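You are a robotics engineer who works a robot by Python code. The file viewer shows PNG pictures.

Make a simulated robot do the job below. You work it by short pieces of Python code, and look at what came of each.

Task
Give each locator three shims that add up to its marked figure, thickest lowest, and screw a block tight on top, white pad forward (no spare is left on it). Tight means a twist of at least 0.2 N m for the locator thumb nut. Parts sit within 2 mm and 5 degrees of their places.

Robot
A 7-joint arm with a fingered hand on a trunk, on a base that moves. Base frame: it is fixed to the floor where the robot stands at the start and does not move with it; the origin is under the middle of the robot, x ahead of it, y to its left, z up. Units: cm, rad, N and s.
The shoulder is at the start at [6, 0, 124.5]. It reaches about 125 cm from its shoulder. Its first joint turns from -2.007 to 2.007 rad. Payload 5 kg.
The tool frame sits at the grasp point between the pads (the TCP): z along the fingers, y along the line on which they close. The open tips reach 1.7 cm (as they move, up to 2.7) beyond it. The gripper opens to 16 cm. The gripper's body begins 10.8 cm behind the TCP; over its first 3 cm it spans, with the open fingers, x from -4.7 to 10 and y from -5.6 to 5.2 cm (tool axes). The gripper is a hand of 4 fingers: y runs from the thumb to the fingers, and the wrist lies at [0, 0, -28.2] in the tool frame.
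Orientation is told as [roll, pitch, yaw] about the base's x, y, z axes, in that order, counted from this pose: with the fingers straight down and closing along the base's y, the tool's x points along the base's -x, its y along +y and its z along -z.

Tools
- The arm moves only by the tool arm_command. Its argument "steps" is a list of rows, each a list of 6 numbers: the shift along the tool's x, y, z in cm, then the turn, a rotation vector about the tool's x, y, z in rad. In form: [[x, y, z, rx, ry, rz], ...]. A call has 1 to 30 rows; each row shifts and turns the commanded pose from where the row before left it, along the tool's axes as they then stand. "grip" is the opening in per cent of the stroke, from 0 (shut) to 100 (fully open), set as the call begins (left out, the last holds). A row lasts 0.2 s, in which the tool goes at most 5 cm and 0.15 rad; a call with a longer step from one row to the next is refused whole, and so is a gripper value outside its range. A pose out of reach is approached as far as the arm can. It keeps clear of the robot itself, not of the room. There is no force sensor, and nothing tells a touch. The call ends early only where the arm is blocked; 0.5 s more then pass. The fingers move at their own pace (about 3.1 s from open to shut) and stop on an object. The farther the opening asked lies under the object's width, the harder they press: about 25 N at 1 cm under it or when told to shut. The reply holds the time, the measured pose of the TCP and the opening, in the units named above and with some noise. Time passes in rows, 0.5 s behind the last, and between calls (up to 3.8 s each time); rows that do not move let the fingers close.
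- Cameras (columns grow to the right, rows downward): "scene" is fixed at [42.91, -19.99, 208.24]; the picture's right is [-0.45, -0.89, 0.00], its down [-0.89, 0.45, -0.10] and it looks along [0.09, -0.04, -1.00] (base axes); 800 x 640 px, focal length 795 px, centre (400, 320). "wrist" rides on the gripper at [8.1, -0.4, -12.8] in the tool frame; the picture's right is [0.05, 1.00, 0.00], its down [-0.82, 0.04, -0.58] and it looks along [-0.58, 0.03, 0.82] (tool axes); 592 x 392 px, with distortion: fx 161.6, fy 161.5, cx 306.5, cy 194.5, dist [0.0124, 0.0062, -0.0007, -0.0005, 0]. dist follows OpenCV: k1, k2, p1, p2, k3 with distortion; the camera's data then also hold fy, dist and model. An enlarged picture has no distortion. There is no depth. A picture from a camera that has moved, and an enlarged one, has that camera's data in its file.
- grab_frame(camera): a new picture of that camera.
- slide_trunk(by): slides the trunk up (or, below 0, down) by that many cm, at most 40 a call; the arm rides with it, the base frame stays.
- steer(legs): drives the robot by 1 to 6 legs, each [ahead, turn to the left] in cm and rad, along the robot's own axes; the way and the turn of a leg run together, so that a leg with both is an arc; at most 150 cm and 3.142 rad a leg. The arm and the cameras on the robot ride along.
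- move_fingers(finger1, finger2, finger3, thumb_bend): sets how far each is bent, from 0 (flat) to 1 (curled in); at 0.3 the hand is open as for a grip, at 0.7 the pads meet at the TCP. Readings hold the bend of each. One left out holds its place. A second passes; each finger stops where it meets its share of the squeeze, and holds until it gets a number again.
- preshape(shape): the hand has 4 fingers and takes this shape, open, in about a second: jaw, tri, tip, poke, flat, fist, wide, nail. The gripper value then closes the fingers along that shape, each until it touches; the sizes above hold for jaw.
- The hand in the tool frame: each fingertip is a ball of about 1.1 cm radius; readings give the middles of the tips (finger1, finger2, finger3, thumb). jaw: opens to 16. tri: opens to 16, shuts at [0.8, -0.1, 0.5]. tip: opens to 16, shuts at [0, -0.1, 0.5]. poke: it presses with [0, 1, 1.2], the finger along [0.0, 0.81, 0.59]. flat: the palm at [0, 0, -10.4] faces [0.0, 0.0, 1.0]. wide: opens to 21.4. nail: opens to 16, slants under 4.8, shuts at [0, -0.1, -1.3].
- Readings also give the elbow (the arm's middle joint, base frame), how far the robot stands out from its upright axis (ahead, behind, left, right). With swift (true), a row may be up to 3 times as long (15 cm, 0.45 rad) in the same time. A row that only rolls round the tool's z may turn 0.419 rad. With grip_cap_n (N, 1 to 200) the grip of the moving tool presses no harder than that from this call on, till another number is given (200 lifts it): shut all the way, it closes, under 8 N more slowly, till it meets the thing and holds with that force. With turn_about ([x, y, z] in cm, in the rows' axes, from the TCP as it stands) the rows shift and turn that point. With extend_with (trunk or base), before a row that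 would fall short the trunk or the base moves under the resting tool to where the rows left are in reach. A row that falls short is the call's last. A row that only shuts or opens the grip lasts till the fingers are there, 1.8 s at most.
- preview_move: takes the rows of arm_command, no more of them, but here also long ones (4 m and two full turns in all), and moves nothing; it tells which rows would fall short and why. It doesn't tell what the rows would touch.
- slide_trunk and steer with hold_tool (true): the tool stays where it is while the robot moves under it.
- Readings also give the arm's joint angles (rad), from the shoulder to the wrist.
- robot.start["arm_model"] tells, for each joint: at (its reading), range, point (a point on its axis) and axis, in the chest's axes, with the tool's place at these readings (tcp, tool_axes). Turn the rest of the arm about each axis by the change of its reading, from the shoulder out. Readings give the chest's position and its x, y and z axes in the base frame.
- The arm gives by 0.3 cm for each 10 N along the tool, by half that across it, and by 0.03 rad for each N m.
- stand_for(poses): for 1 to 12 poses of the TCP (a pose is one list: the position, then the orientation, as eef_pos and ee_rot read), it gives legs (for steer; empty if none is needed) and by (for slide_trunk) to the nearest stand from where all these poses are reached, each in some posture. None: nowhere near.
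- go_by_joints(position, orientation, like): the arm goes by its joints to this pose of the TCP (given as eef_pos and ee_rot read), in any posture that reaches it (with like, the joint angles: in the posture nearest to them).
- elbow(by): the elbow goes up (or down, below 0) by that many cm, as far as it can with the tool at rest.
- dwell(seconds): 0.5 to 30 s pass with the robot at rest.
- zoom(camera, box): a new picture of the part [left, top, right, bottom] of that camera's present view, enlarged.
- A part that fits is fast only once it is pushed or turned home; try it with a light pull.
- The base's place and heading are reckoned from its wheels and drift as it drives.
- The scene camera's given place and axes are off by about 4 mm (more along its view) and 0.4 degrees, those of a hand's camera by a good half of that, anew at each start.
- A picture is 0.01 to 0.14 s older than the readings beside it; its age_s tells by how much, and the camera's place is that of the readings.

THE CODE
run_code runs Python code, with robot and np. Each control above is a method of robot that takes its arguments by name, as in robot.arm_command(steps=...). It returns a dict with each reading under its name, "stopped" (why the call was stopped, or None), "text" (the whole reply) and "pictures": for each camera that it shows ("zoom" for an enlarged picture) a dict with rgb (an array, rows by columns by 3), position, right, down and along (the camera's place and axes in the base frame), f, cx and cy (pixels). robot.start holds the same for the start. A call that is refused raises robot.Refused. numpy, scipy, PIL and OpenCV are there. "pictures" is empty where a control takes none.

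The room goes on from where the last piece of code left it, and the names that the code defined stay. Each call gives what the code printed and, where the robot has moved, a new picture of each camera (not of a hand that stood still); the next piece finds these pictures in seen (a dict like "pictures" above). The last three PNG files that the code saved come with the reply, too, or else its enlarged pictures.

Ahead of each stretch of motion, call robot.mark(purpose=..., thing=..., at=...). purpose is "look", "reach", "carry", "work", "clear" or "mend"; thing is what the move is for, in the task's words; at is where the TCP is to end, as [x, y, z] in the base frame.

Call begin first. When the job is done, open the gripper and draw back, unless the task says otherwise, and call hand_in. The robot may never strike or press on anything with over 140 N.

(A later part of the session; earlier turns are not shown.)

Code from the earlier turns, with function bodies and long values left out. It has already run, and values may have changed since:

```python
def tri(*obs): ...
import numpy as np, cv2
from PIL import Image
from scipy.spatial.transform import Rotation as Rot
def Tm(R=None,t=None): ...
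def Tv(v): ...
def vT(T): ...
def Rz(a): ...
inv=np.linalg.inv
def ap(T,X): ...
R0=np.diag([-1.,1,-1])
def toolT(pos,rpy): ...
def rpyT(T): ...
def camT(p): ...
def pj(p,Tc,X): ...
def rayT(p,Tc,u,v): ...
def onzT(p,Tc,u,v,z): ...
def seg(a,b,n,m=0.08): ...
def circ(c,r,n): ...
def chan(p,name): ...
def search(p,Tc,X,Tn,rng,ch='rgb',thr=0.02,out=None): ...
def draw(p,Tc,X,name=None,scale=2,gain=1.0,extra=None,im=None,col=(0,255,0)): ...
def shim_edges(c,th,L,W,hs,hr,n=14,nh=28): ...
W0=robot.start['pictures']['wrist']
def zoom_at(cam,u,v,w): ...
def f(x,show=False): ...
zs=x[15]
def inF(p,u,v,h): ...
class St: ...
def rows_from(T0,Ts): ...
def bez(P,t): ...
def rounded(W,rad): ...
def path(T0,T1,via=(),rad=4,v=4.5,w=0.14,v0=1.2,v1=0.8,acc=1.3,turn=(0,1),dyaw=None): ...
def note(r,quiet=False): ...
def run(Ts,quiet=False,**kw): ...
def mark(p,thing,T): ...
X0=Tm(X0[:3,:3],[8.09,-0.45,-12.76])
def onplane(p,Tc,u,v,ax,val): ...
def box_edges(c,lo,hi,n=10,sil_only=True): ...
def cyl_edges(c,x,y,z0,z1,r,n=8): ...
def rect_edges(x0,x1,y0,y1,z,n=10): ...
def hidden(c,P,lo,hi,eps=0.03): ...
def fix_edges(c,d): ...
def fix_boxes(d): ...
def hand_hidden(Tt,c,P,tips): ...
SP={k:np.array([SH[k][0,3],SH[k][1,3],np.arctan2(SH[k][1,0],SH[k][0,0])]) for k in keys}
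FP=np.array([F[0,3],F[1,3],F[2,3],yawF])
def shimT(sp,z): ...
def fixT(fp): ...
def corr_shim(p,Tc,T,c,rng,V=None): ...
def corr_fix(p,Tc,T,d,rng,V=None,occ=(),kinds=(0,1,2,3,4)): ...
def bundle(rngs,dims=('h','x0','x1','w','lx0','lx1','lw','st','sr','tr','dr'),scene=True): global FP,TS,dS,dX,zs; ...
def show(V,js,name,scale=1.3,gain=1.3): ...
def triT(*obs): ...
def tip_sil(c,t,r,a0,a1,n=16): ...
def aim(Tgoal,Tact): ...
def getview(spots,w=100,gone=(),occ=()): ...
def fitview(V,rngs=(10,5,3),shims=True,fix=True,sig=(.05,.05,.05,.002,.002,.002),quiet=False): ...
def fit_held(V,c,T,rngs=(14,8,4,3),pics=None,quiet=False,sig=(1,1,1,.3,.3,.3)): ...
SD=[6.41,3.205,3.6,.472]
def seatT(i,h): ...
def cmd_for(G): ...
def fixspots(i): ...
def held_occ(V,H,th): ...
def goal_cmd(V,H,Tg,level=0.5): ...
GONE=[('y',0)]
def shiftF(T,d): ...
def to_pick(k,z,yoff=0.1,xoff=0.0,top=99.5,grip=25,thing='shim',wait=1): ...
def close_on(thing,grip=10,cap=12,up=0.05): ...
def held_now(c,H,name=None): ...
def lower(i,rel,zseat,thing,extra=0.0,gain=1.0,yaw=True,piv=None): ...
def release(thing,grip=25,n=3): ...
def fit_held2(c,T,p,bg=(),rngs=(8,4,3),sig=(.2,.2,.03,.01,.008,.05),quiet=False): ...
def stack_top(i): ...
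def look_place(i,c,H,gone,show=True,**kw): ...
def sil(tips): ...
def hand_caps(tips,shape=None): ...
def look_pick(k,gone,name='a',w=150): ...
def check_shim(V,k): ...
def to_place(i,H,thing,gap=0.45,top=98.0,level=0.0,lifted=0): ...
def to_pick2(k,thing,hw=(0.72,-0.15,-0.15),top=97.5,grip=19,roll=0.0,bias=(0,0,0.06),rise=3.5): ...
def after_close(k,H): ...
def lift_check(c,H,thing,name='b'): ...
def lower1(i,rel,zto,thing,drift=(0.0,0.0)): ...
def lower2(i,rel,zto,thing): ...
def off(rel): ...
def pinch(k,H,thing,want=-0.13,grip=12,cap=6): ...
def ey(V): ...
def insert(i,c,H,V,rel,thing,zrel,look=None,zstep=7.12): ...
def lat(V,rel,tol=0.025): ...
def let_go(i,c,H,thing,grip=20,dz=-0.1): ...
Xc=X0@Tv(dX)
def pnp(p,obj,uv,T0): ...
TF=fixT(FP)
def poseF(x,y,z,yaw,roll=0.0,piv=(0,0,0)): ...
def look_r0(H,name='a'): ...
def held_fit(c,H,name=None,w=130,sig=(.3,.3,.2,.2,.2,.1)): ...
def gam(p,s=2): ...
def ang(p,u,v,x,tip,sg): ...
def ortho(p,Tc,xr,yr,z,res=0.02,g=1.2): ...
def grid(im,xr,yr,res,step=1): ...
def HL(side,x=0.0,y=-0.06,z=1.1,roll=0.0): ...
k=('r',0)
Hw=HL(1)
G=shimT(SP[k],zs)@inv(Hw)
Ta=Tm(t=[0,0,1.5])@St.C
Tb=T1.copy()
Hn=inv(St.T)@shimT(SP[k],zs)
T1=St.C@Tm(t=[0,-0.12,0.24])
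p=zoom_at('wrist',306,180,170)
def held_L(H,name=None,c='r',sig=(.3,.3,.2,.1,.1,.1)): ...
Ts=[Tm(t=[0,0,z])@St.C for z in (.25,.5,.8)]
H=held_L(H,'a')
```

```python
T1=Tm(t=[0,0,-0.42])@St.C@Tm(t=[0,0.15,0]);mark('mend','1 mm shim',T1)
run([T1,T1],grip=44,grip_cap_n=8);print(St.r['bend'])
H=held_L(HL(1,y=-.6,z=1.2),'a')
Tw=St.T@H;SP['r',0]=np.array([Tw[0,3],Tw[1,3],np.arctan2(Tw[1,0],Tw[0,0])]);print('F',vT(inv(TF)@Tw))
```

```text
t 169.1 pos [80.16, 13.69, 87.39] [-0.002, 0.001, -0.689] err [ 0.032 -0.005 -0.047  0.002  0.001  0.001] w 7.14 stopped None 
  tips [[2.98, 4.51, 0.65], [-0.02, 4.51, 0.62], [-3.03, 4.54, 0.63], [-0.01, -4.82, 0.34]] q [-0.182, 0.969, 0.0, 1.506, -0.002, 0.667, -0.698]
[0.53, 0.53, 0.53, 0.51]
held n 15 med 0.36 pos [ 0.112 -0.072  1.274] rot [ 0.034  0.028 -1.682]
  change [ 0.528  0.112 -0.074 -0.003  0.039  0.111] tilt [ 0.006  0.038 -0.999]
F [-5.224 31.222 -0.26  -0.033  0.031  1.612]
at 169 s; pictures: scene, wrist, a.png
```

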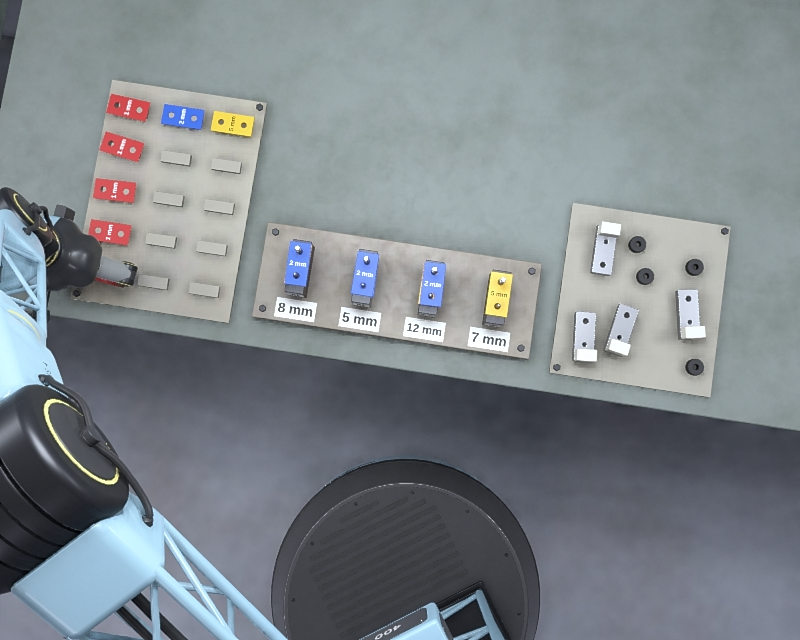

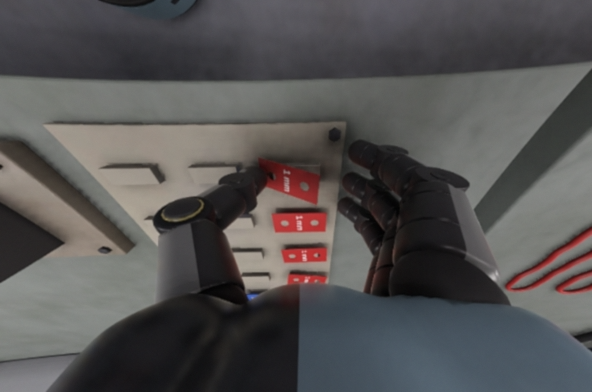

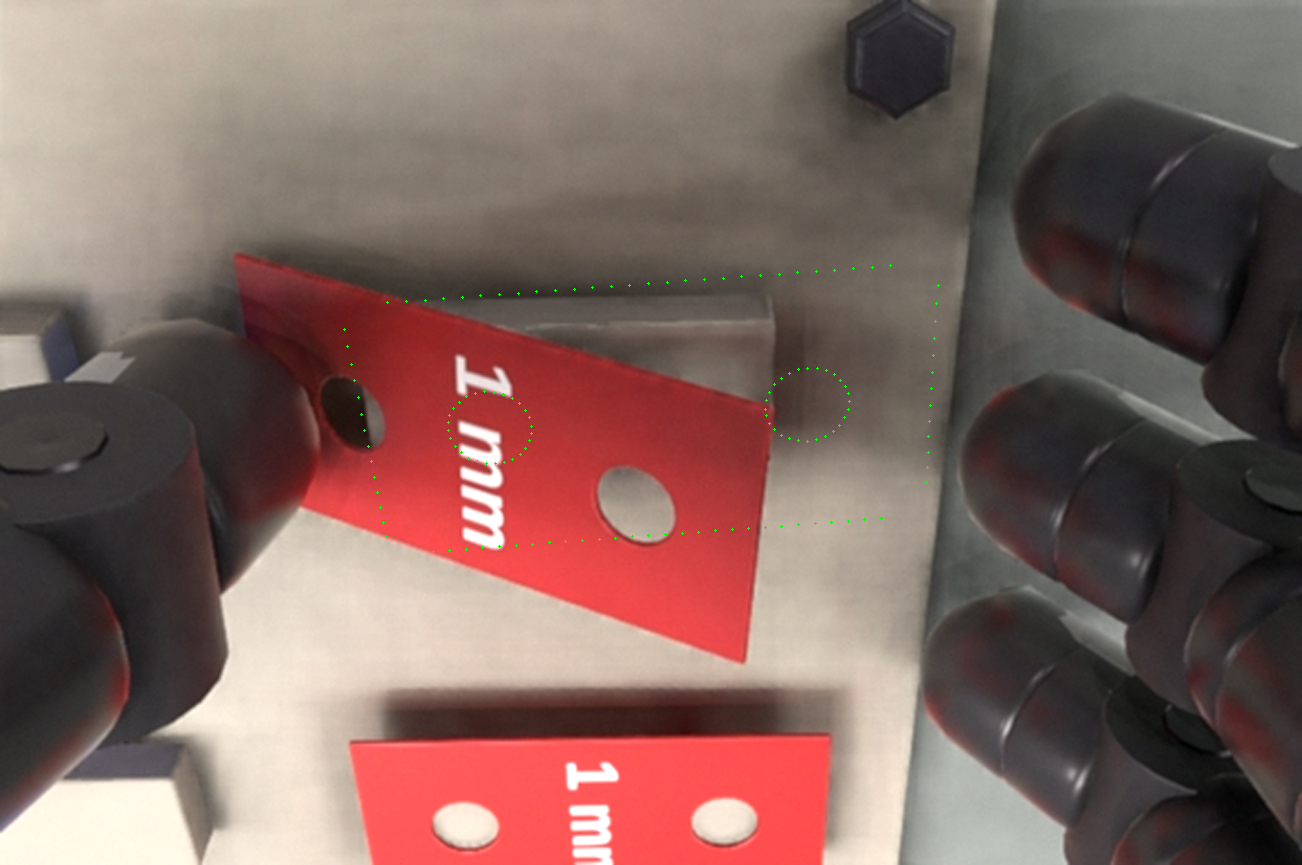

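```python
p=zoom_at('wrist',306,178,150)
obj=np.array([[-3.2,1.6,.1],[3.2,1.6,.1],[3.2,-1.6,.1],[-1.8,0,.1],[1.8,0,.1]]);uv=np.array([[235,253],[775,410],[745,663],[352,413],[636,505]])/2.2
H,e=pnp(p,obj,uv,HL(1,y=-1.5,z=.5,roll=-.3));print(e)
H=held_L(H,'a',sig=(.2,.2,.2,.1,.1,.1))
Cn=[[-3.2,1.6,0],[-3.2,0,0],[-3.2,-1.6,0],[3.2,1.6,0],[3.2,0,0],[3.2,-1.6,0],[0,0,0]]
print('tool',ap(H,Cn));
V52=getview([(306,235),(300,270),(120,240),(60,220)],gone=GONE+[('r',0)]);fitview(V52,rngs=(14,7,4,3),sig=(.15,.15,.15,.002,.002,.002))
print('F',ap(inv(TF)@V52['A']@H,Cn),'rest top',zs-FP[2],'tool',ap(inv(TF),V52['A'][:3,3]))
q=zoom_at('wrist',268,178,70);Image.fromarray(gam(q,2)).save('b.png')
q=zoom_at('scene',115,272,90);Image.fromarray(gam(q,1)).save('c.png')
```

```text
0.19483823710336878
held n 123 med 0.13 pos [-0.035 -1.775  0.482] rot [-0.389 -0.336 -1.534]
  change [-0.003  0.038  0.054 -0.005 -0.007  0.004] tilt [-0.031 -0.446 -0.894]
tool [[ 1.606 -4.642  1.856]
 [ 0.007 -4.639  1.91 ]
 [-1.592 -4.635  1.964]
 [ 1.523  1.085 -1.   ]
 [-0.076  1.088 -0.946]
 [-1.675  1.092 -0.893]
 [-0.035 -1.775  0.482]]
view n 466 med 0.33 d [ 0.178  0.025  0.132 -0.002  0.002 -0.001] act [80.178 13.851 87.398] [ 0.002  0.002 -0.69 ]
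F [[-7.12  26.917 -0.839]
 [-5.525 26.807 -0.896]
 [-3.929 26.697 -0.952]
 [-6.625 32.618  2.027]
 [-5.03  32.508  1.97 ]
 [-3.435 32.398  1.913]
 [-5.277 29.658  0.537]] rest top -0.172923744608525 tool [-5.185 31.43   1.022]
at 169 s; pictures: a.png, b.png, c.png
```

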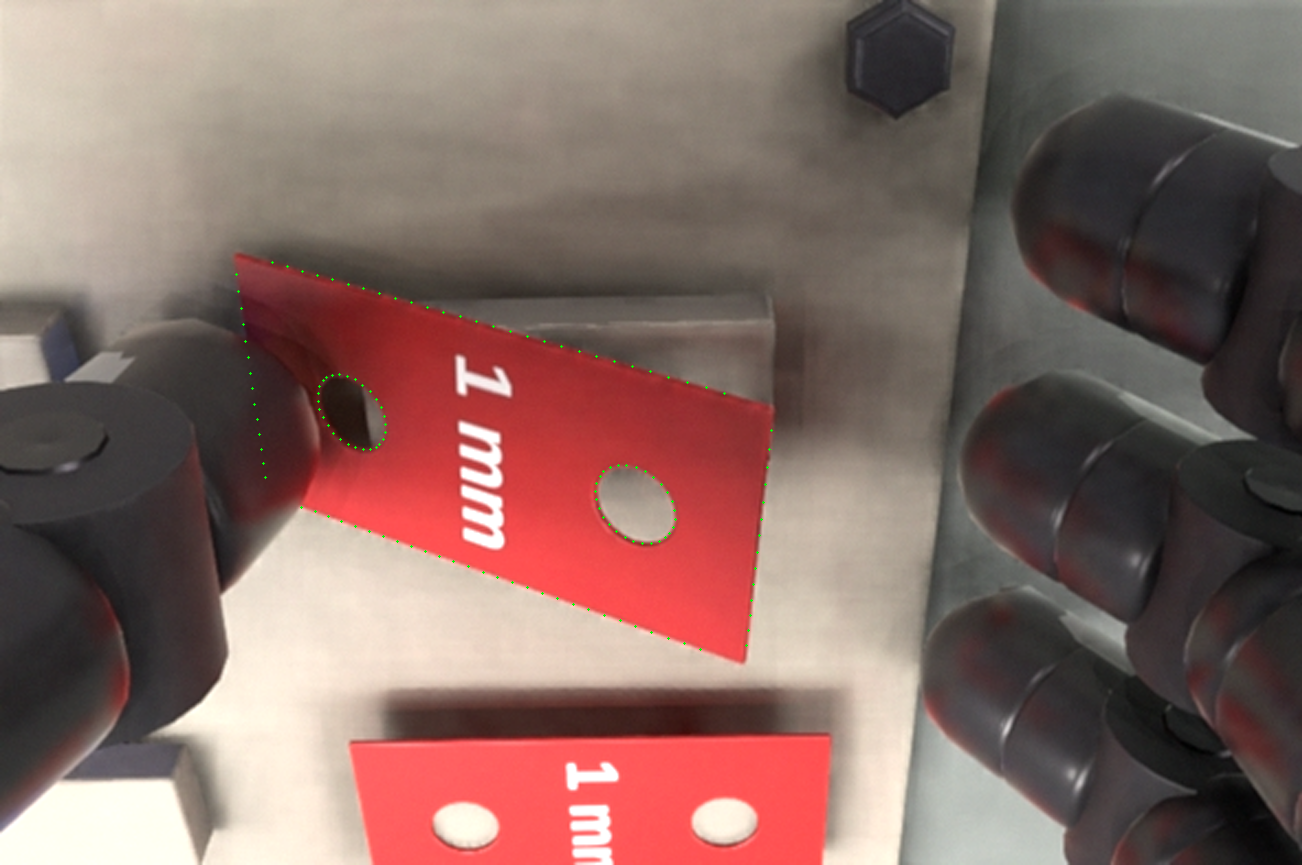

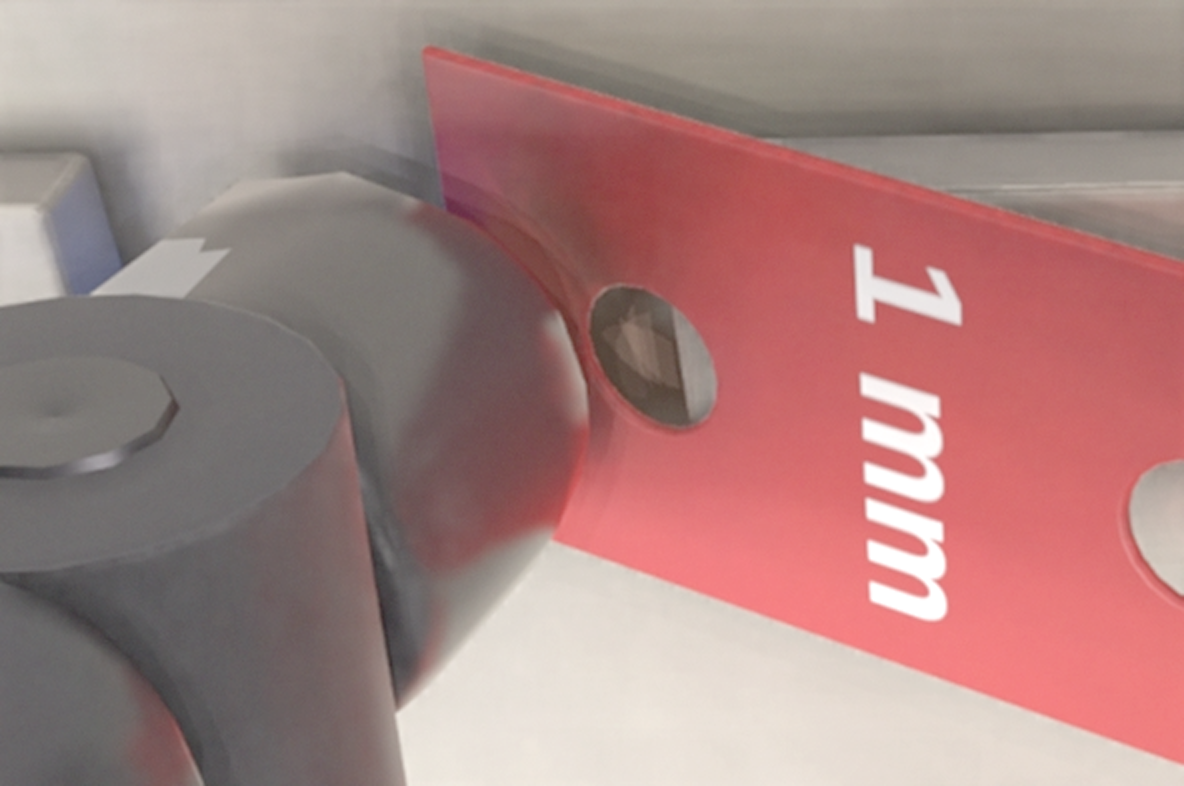

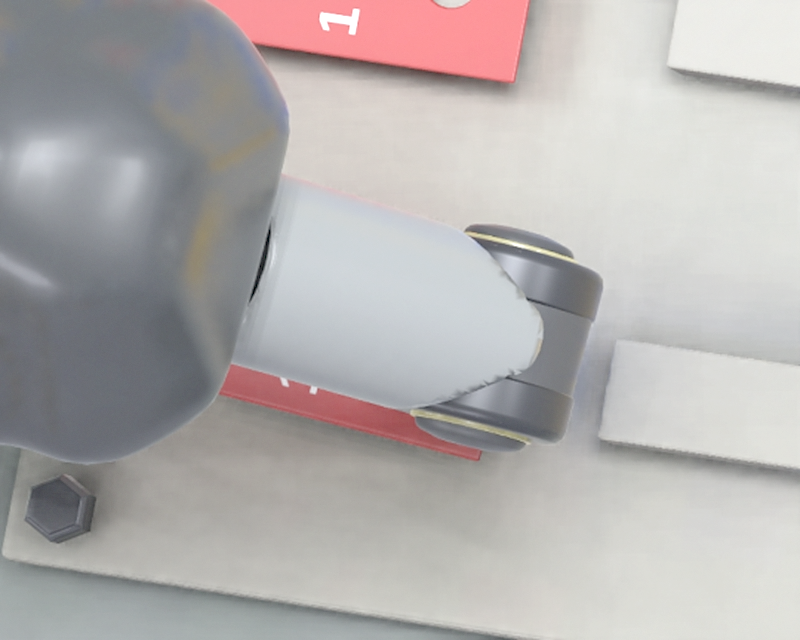

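```python
Ts=[shiftF(St.C,[0,y,z]) for y,z in ((0.03,.12),(0.06,.27),(0.08,.42),(0.08,.58),(.08,.8),(.3,1.15),(.7,1.45))]
mark('mend','1 mm shim',Ts[-1]);run(Ts)
def shim_now(Tw,name='a',w=170,rngs=(24,14,8,4,3)):
    Hn=inv(St.T)@Tw;c=pj(W0,Xc,Hn[:3,3])[0];p=zoom_at('wrist',c[0],c[1],w)
    H2=fit_held2('r',Hn,p,rngs=rngs,sig=(.4,.4,.2,.05,.05,.1))
    if name: draw(p,Xc,ap(H2,shim_edges(ap(inv(H2),X0[:3,3]),.1,*SD)[0]),name,2.2,1.6)
    return H2
H=shim_now(TF@Tm(Rz(1.5),[-5.27,29.83,zs-FP[2]]))
def view_tray(k):
    V=getview([(306,235),(300,270),(120,240),(60,220),(300,205)],gone=GONE+[k]);fitview(V,rngs=(14,7,4,3),sig=(.15,.15,.15,.002,.002,.002));return V
V53=view_tray(('r',0));Tw=V53['A']@H;print('F',vT(inv(TF)@Tw))
```

```text
t 170.9 pos [80.68, 14.17, 88.84] [-0.002, 0.001, -0.689] err [-0.114 -0.003 -0.047  0.002  0.001  0.001] w 7.07 stopped None 
  tips [[2.98, 4.51, 0.65], [-0.02, 4.51, 0.62], [-3.03, 4.54, 0.63], [-0.01, -4.82, 0.34]] q [-0.187, 0.955, 0.002, 1.492, -0.002, 0.695, -0.691]
held n 121 med 0.16 pos [ 0.063 -2.302  2.738] rot [ 0.002  0.004 -1.568]
view n 740 med 0.29 d [ 0.042  0.056 -0.017 -0.004  0.001 -0.001] act [80.674 14.319 88.931] [ 0.002  0.002 -0.69 ]
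F [-5.283 29.813 -0.188  0.001  0.004  1.497]
at 171 s; pictures: scene, wrist, a.png
```

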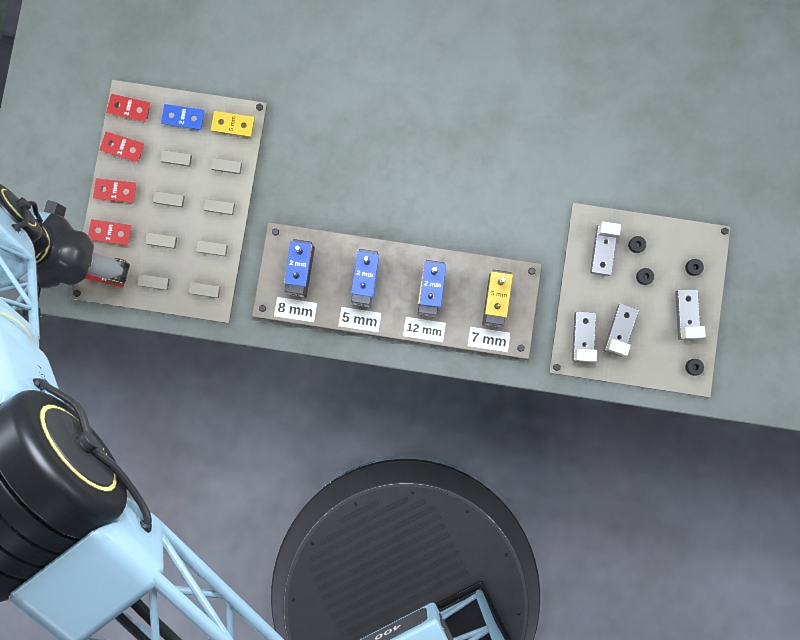

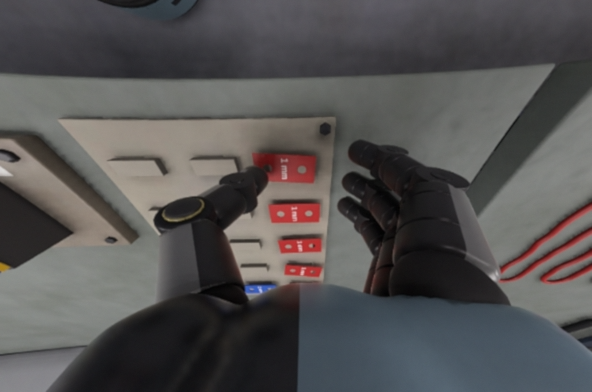

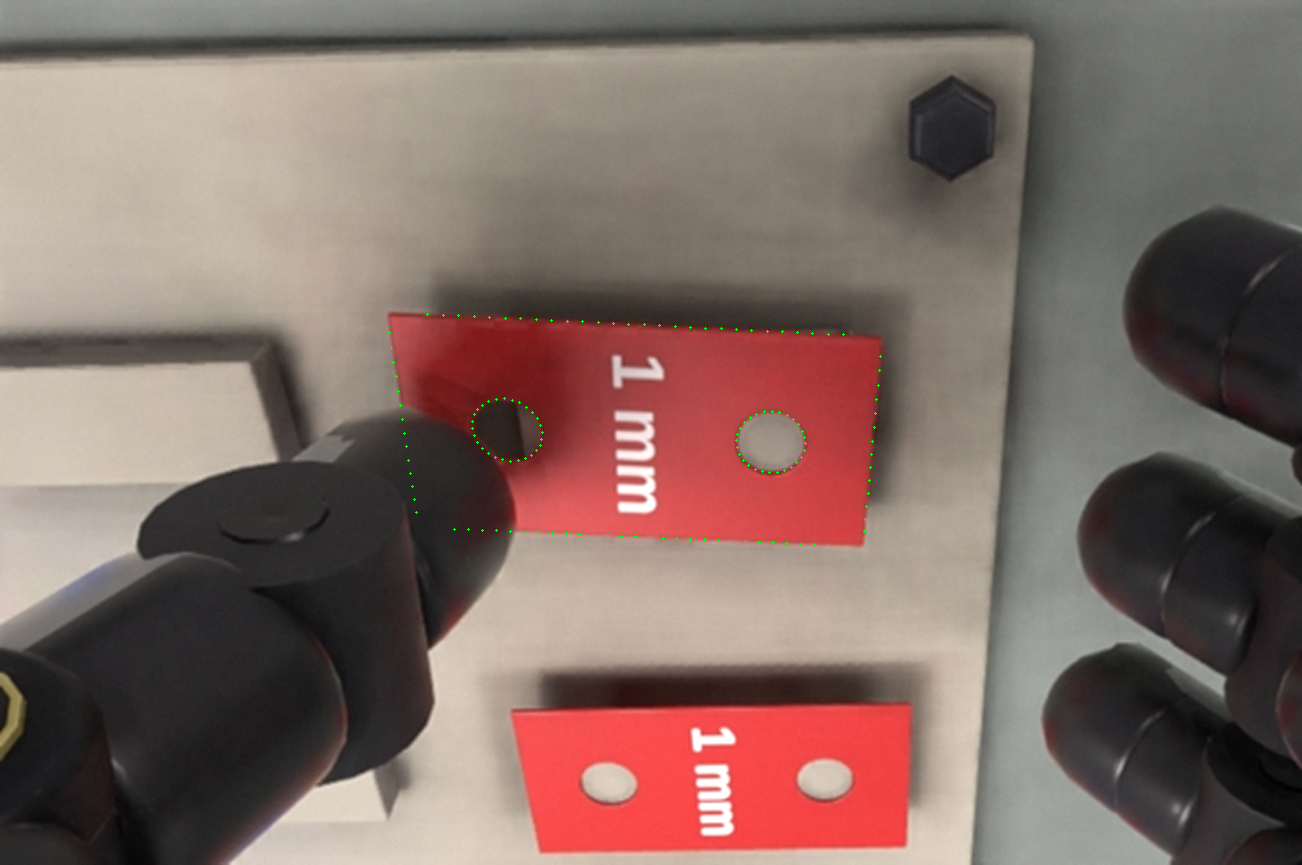

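```python
SP['r',0]=np.array([Tw[0,3],Tw[1,3],np.arctan2(Tw[1,0],Tw[0,0])])
mark('reach','1 mm shim',St.C)
r=note(robot.move_fingers(finger2=0.625,thumb_bend=0.425));print(r['bend'])
q=zoom_at('wrist',240,178,90);Image.fromarray(gam(q,2)).save('b.png')
for u,v in [(600,40),(600,58)]: pass
p=zoom_at('wrist',290,125,70);Image.fromarray(gam(p,2)).save('a.png')
```

```text
t 172.2 pos [80.67, 14.17, 88.83] [0.0, 0.001, -0.689] err [-0.106 -0.009 -0.037 -0.     0.001  0.001] w 9.85 stopped None 
  tips [[2.98, 4.51, 0.65], [0.04, 3.35, 0.71], [-3.03, 4.54, 0.63], [0.06, -6.36, 0.32]] q [-0.187, 0.955, 0.002, 1.492, -0.002, 0.695, -0.693]
[0.53, 0.58, 0.53, 0.47]
at 172 s; pictures: scene, wrist, b.png, a.png
```

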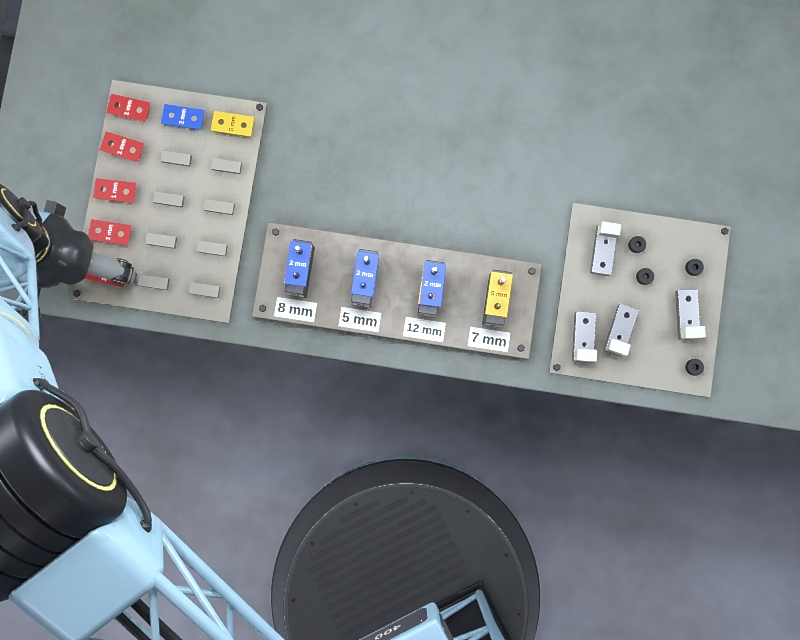

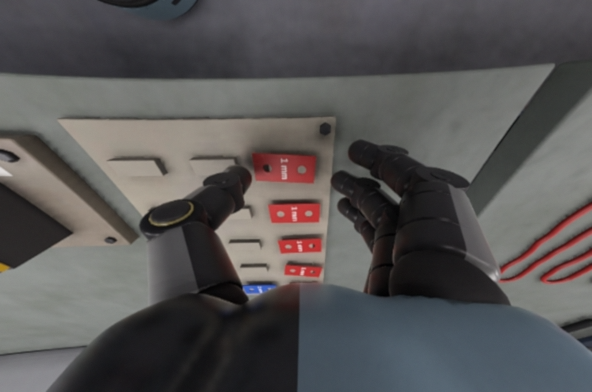

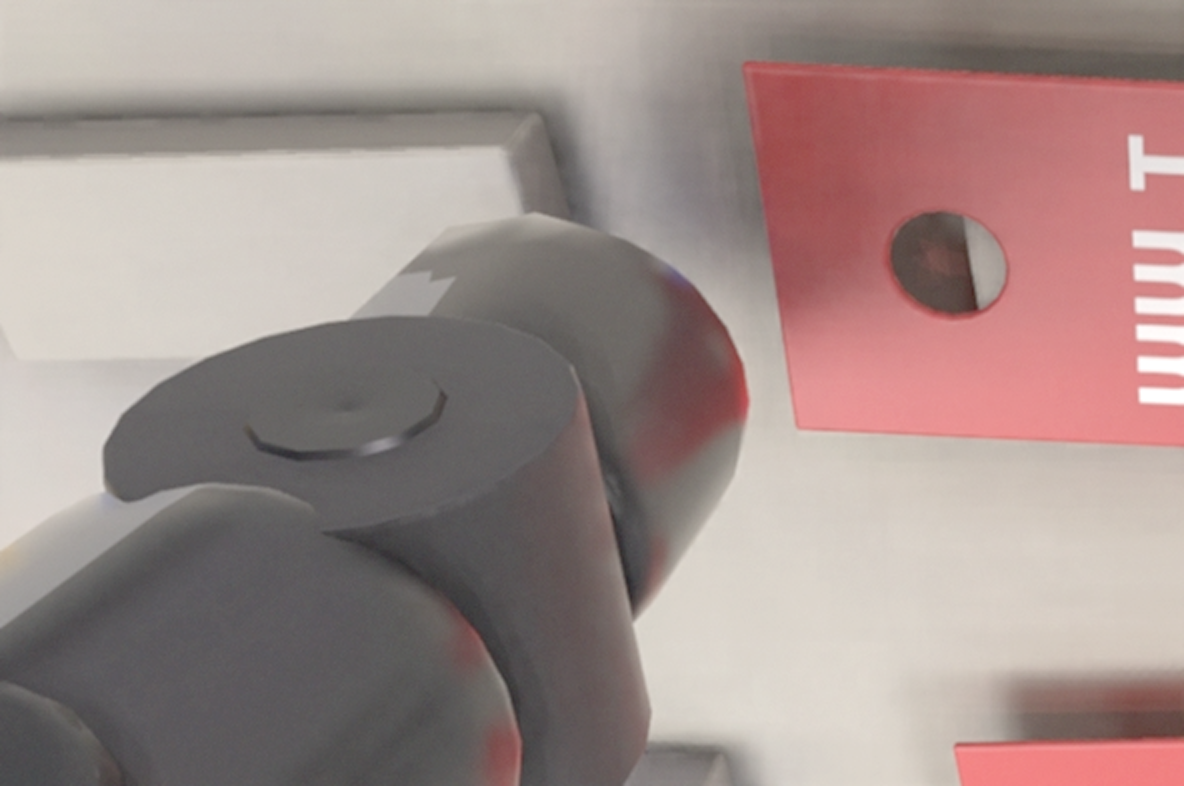

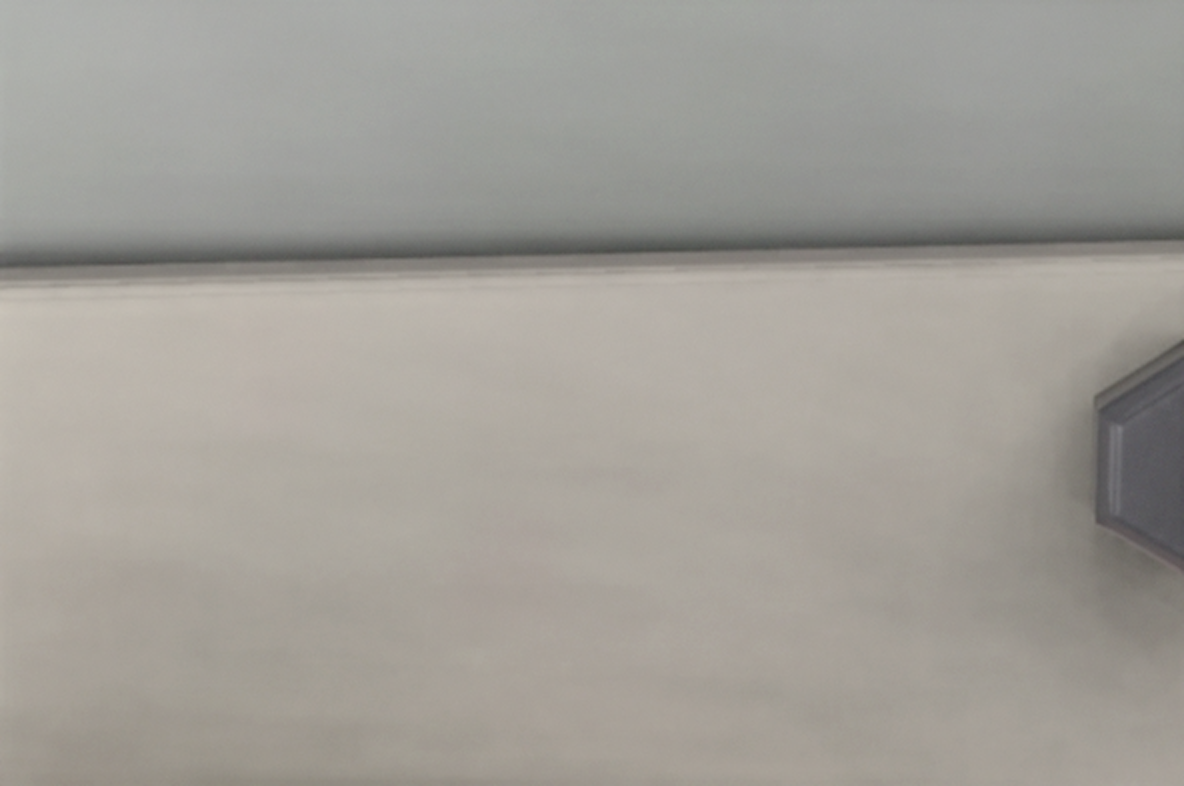

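```python
r=note(robot.dwell(seconds=0.8));print(r['bend'])
```

```text
t 173.0 pos [80.67, 14.17, 88.83] [0.0, 0.001, -0.689] err [-0.106 -0.009 -0.037 -0.     0.001  0.001] w 10.23 stopped None 
  tips [[2.98, 4.51, 0.65], [-0.05, 2.73, 0.7], [-3.03, 4.54, 0.63], [-0.02, -6.77, 0.4]] q [-0.187, 0.955, 0.002, 1.492, -0.002, 0.695, -0.693]
[0.53, 0.62, 0.53, 0.44]
at 173 s; pictures: scene, wrist
```

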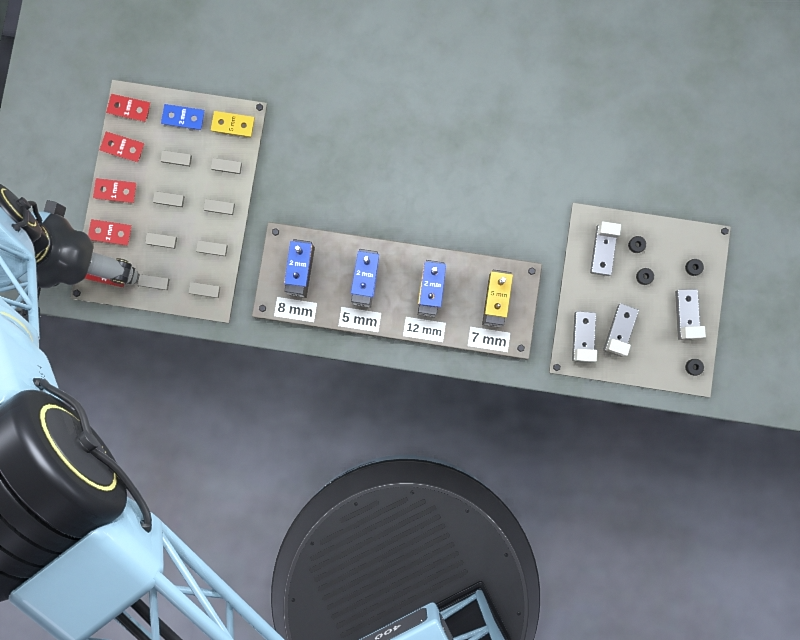

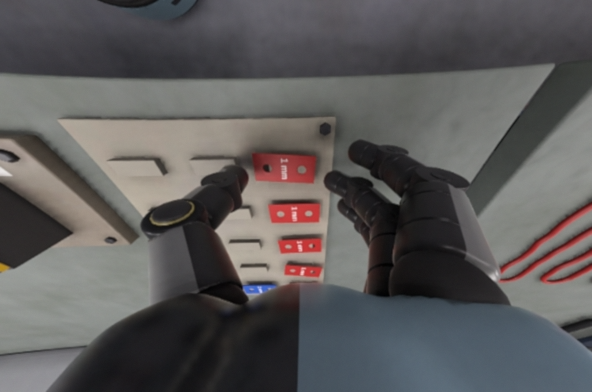

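```python
def thumbpose(x,y,z,yawF,roll=0.0,ty=None):
    """tool pose that puts the thumb's middle at (x,y,z) of the fixture frame; yawF: the shim's axis there"""
    t=np.array([0,ty if ty is not None else St.tips[3][1],0.38])
    T=toolT(ap(TF,[x,y,z]),[0,0,FP[3]+yawF-np.pi/2])@Tv(np.array([0,0,0,roll,0,0.]));return T@Tm(t=-t)
ya=1.497;ax=np.array([np.cos(ya),np.sin(ya)]);e0=np.array([-5.283,29.813])-3.2*ax
def at(s,z,roll=0.): return thumbpose(*(e0+s*ax),z,ya,roll,ty=-6.85)
A0=V53['A'];C0=St.C.copy()
def cm(G): return Tm(G[:3,:3]@A0[:3,:3].T@C0[:3,:3],C0[:3,3]+G[:3,3]-A0[:3,3])
Ts=[cm(at(s,z)) for s,z in ((-.9,1.8),(-.75,1.4),(-.72,1.2),(-.7,1.14),(-.6,1.12),(-.4,1.12),(-.15,1.12),(.15,1.12),(.42,1.12),(.6,1.12))]
print(vT(inv(St.C)@Ts[0]));mark('mend','1 mm shim',Ts[-1]);run(Ts);print(St.r['bend'])
H=shim_now(TF@Tm(Rz(1.5),[-5.2,31.0,zs-FP[2]]))
V54=view_tray(('r',0));Tw=V54['A']@H;print('F',vT(inv(TF)@Tw),'thumb',ap(inv(TF)@V54['A'],St.tips[3]))
```

```text
[ 0.06   0.454  0.375  0.002 -0.002  0.003]
t 175.6 pos [81.76, 15.73, 87.8] [-0.002, 0.001, -0.689] err [-0.01  -0.065 -0.062  0.     0.003 -0.002] w 10.74 stopped None 
  tips [[2.98, 4.51, 0.65], [-0.05, 2.73, 0.7], [-3.03, 4.54, 0.63], [0.02, -7.25, 0.29]] q [-0.218, 0.991, -0.021, 1.443, 0.026, 0.709, -0.695]
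[0.53, 0.62, 0.53, 0.43]
held n 134 med 0.15 pos [-0.143 -3.615  1.525] rot [-0.058 -0.057 -1.557]
view n 618 med 0.29 d [ 0.115  0.083 -0.164 -0.     0.001 -0.   ] act [81.737 15.911 87.847] [-0.001  0.002 -0.691]
F [-5.229 30.395 -0.05   0.056 -0.056  1.486] thumb [-5.65  26.782  1.188]
at 176 s; pictures: scene, wrist, a.png
```

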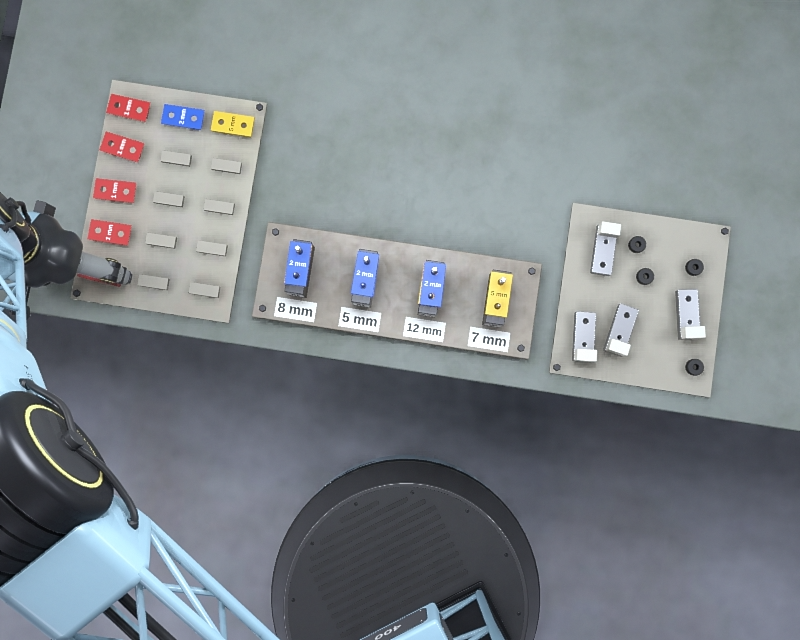

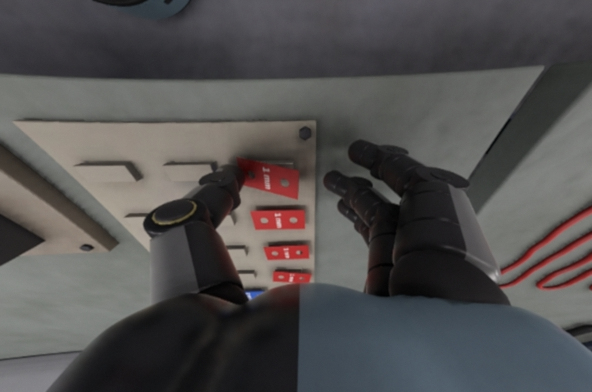

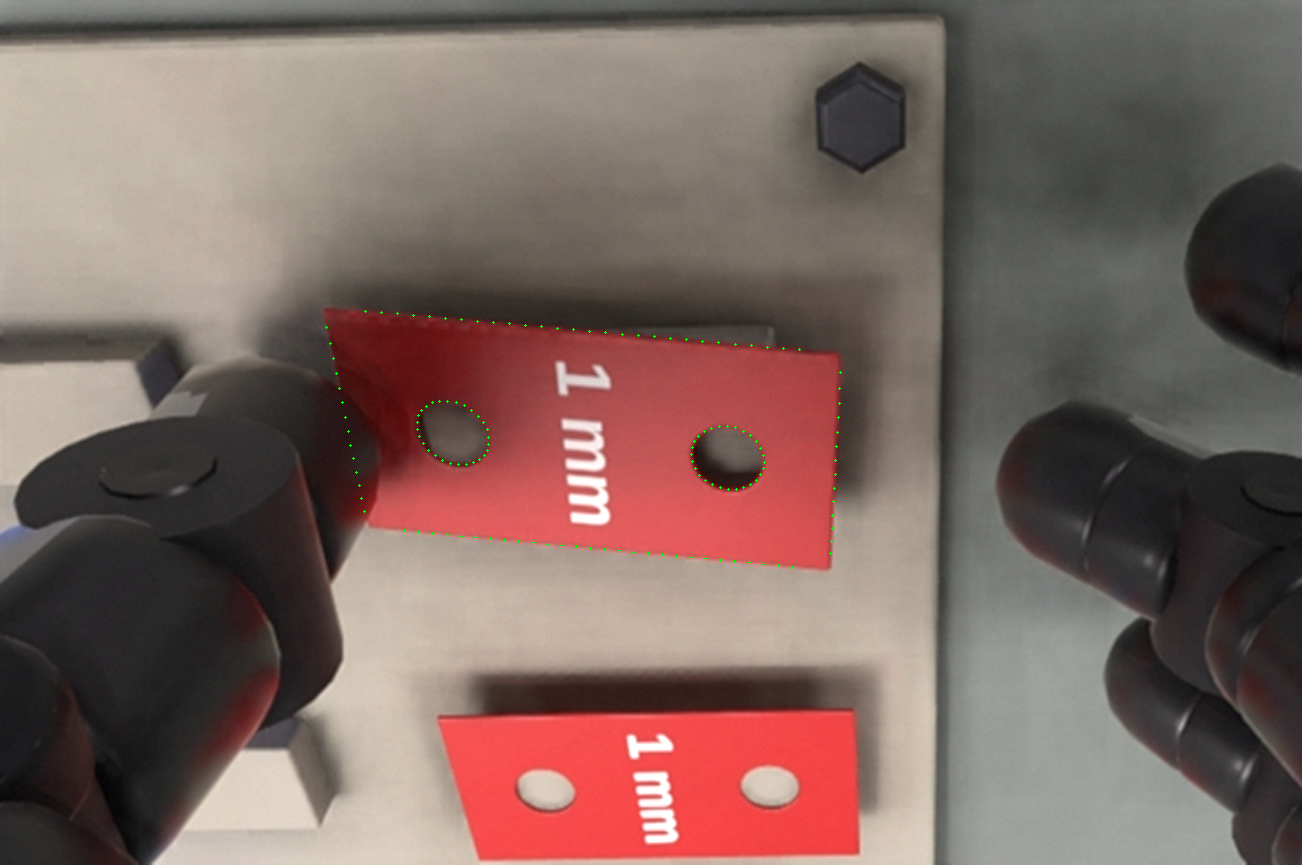

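```python
A0=V54['A'];C0=St.C.copy()
ya=1.49;ax=np.array([np.cos(ya),np.sin(ya)]);e0=np.array([-5.229,30.395])-3.2*ax;print(e0)
def at(s,z,roll=0.): return thumbpose(*(e0+s*ax),z,ya,roll,ty=-7.25)
Ts=[cm(at(s,z)) for s,z in ((-.7,1.12),(-.95,1.05),(-1.0,.92),(-.98,.87),(-.8,.87),(-.55,.87),(-.3,.87),(-.28,.87),(-.5,.87),(-.66,.8),(-.68,.62))]
mark('mend','1 mm shim',Ts[-1]);run(Ts);print(St.r['bend'])
H=shim_now(TF@Tm(Rz(1.49),[-5.2,31.05,zs-FP[2]]))
V55=view_tray(('r',0));Tw=V55['A']@H;print('F',vT(inv(TF)@Tw),'thumb',ap(inv(TF)@V55['A'],St.tips[3]))
```

```text
[-5.487 27.205]
t 179.0 pos [81.76, 15.43, 87.31] [-0.002, 0.0, -0.697] err [-0.03  -0.05  -0.043  0.001  0.004 -0.003] w 10.57 stopped None 
  tips [[2.98, 4.51, 0.65], [-0.05, 2.73, 0.7], [-3.03, 4.54, 0.63], [-0.06, -7.22, 0.35]] q [-0.215, 0.998, -0.021, 1.442, 0.028, 0.703, -0.689]
[0.53, 0.62, 0.53, 0.43]
held n 145 med 0.18 pos [ 0.09  -2.609  1.173] rot [ 0.002 -0.002 -1.585]
view n 589 med 0.29 d [ 0.051  0.101 -0.051 -0.001  0.002 -0.001] act [81.762 15.656 87.363] [-0.     0.003 -0.7  ]
F [-5.245 31.227 -0.185 -0.     0.001  1.505] thumb [-5.465 26.618  0.638]
at 179 s; pictures: scene, wrist, a.png
```

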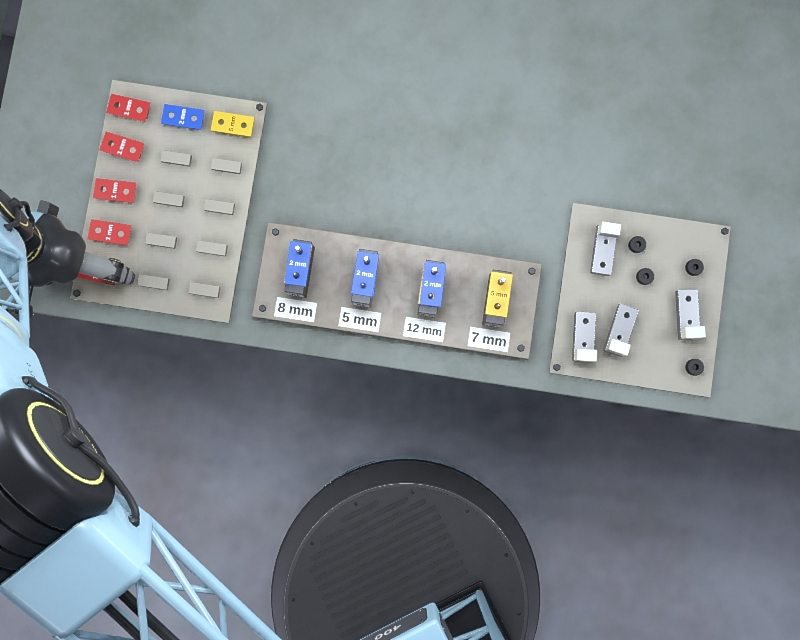

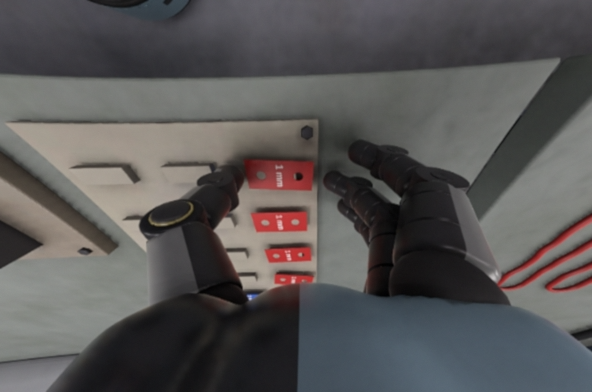

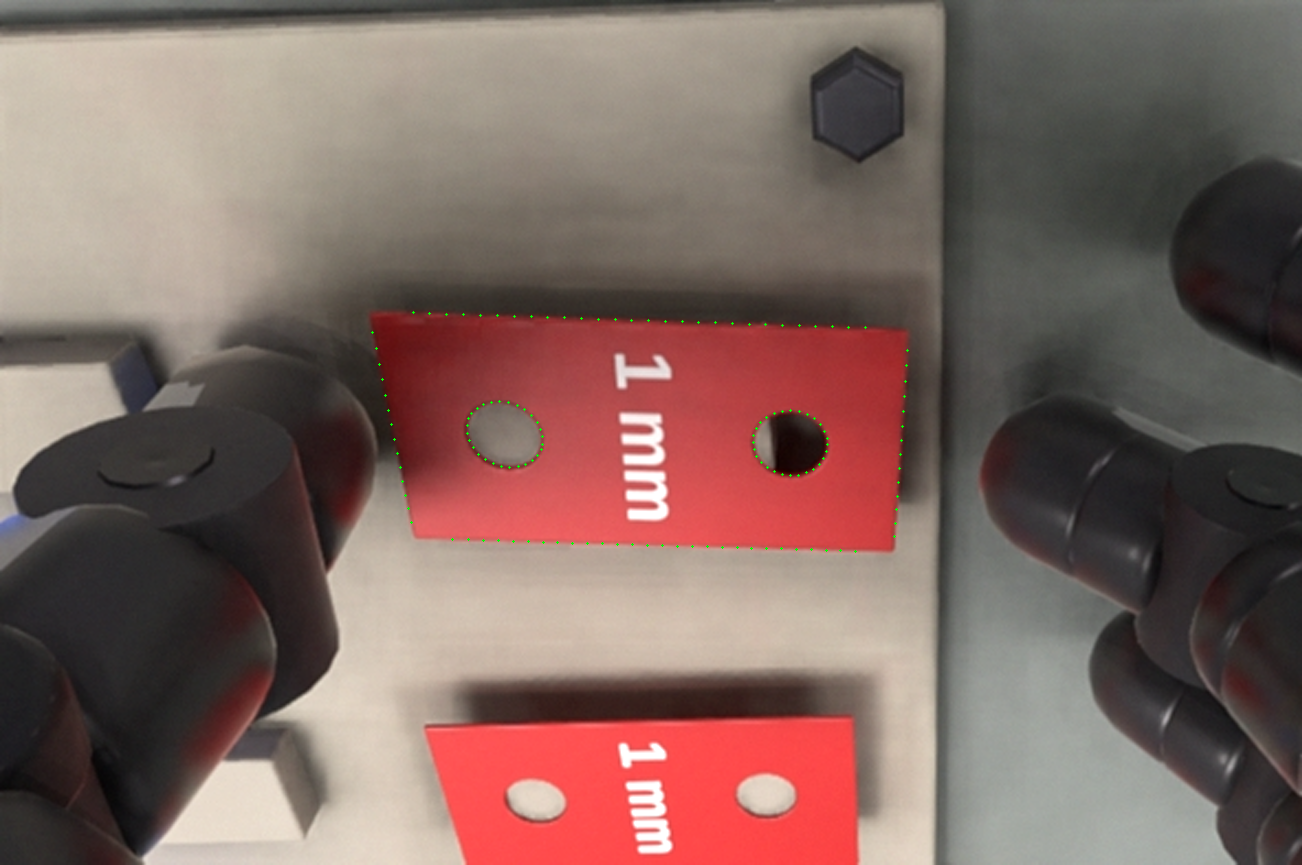

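```python
T1=St.C@Tm(Rz(-0.012),[0.09,-0.15,0.3]);mark('reach','1 mm shim',T1)
run([St.C@Tm(Rz(-0.012),[0.09,-0.15,0.18]),T1],grip_cap_n=4);print(St.r['shape'],St.r['bend'])
H=shim_now(Tw)
```

```text
t 179.8 pos [81.57, 15.28, 87.13] [-0.003, -0.008, -0.689] err [-0.069 -0.138 -0.163  0.002 -0.004  0.001] w 10.5 stopped None 
  tips [[2.98, 4.51, 0.65], [-0.05, 2.73, 0.7], [-3.03, 4.54, 0.63], [0.0, -7.1, 0.57]] q [-0.22, 0.997, -0.026, 1.449, 0.021, 0.693, -0.691]
fingers [0.53, 0.62, 0.53, 0.43]
held n 145 med 0.16 pos [ 0.077 -2.428  0.986] rot [-0.009  0.003 -1.579]
at 180 s; pictures: scene, wrist, a.png
```

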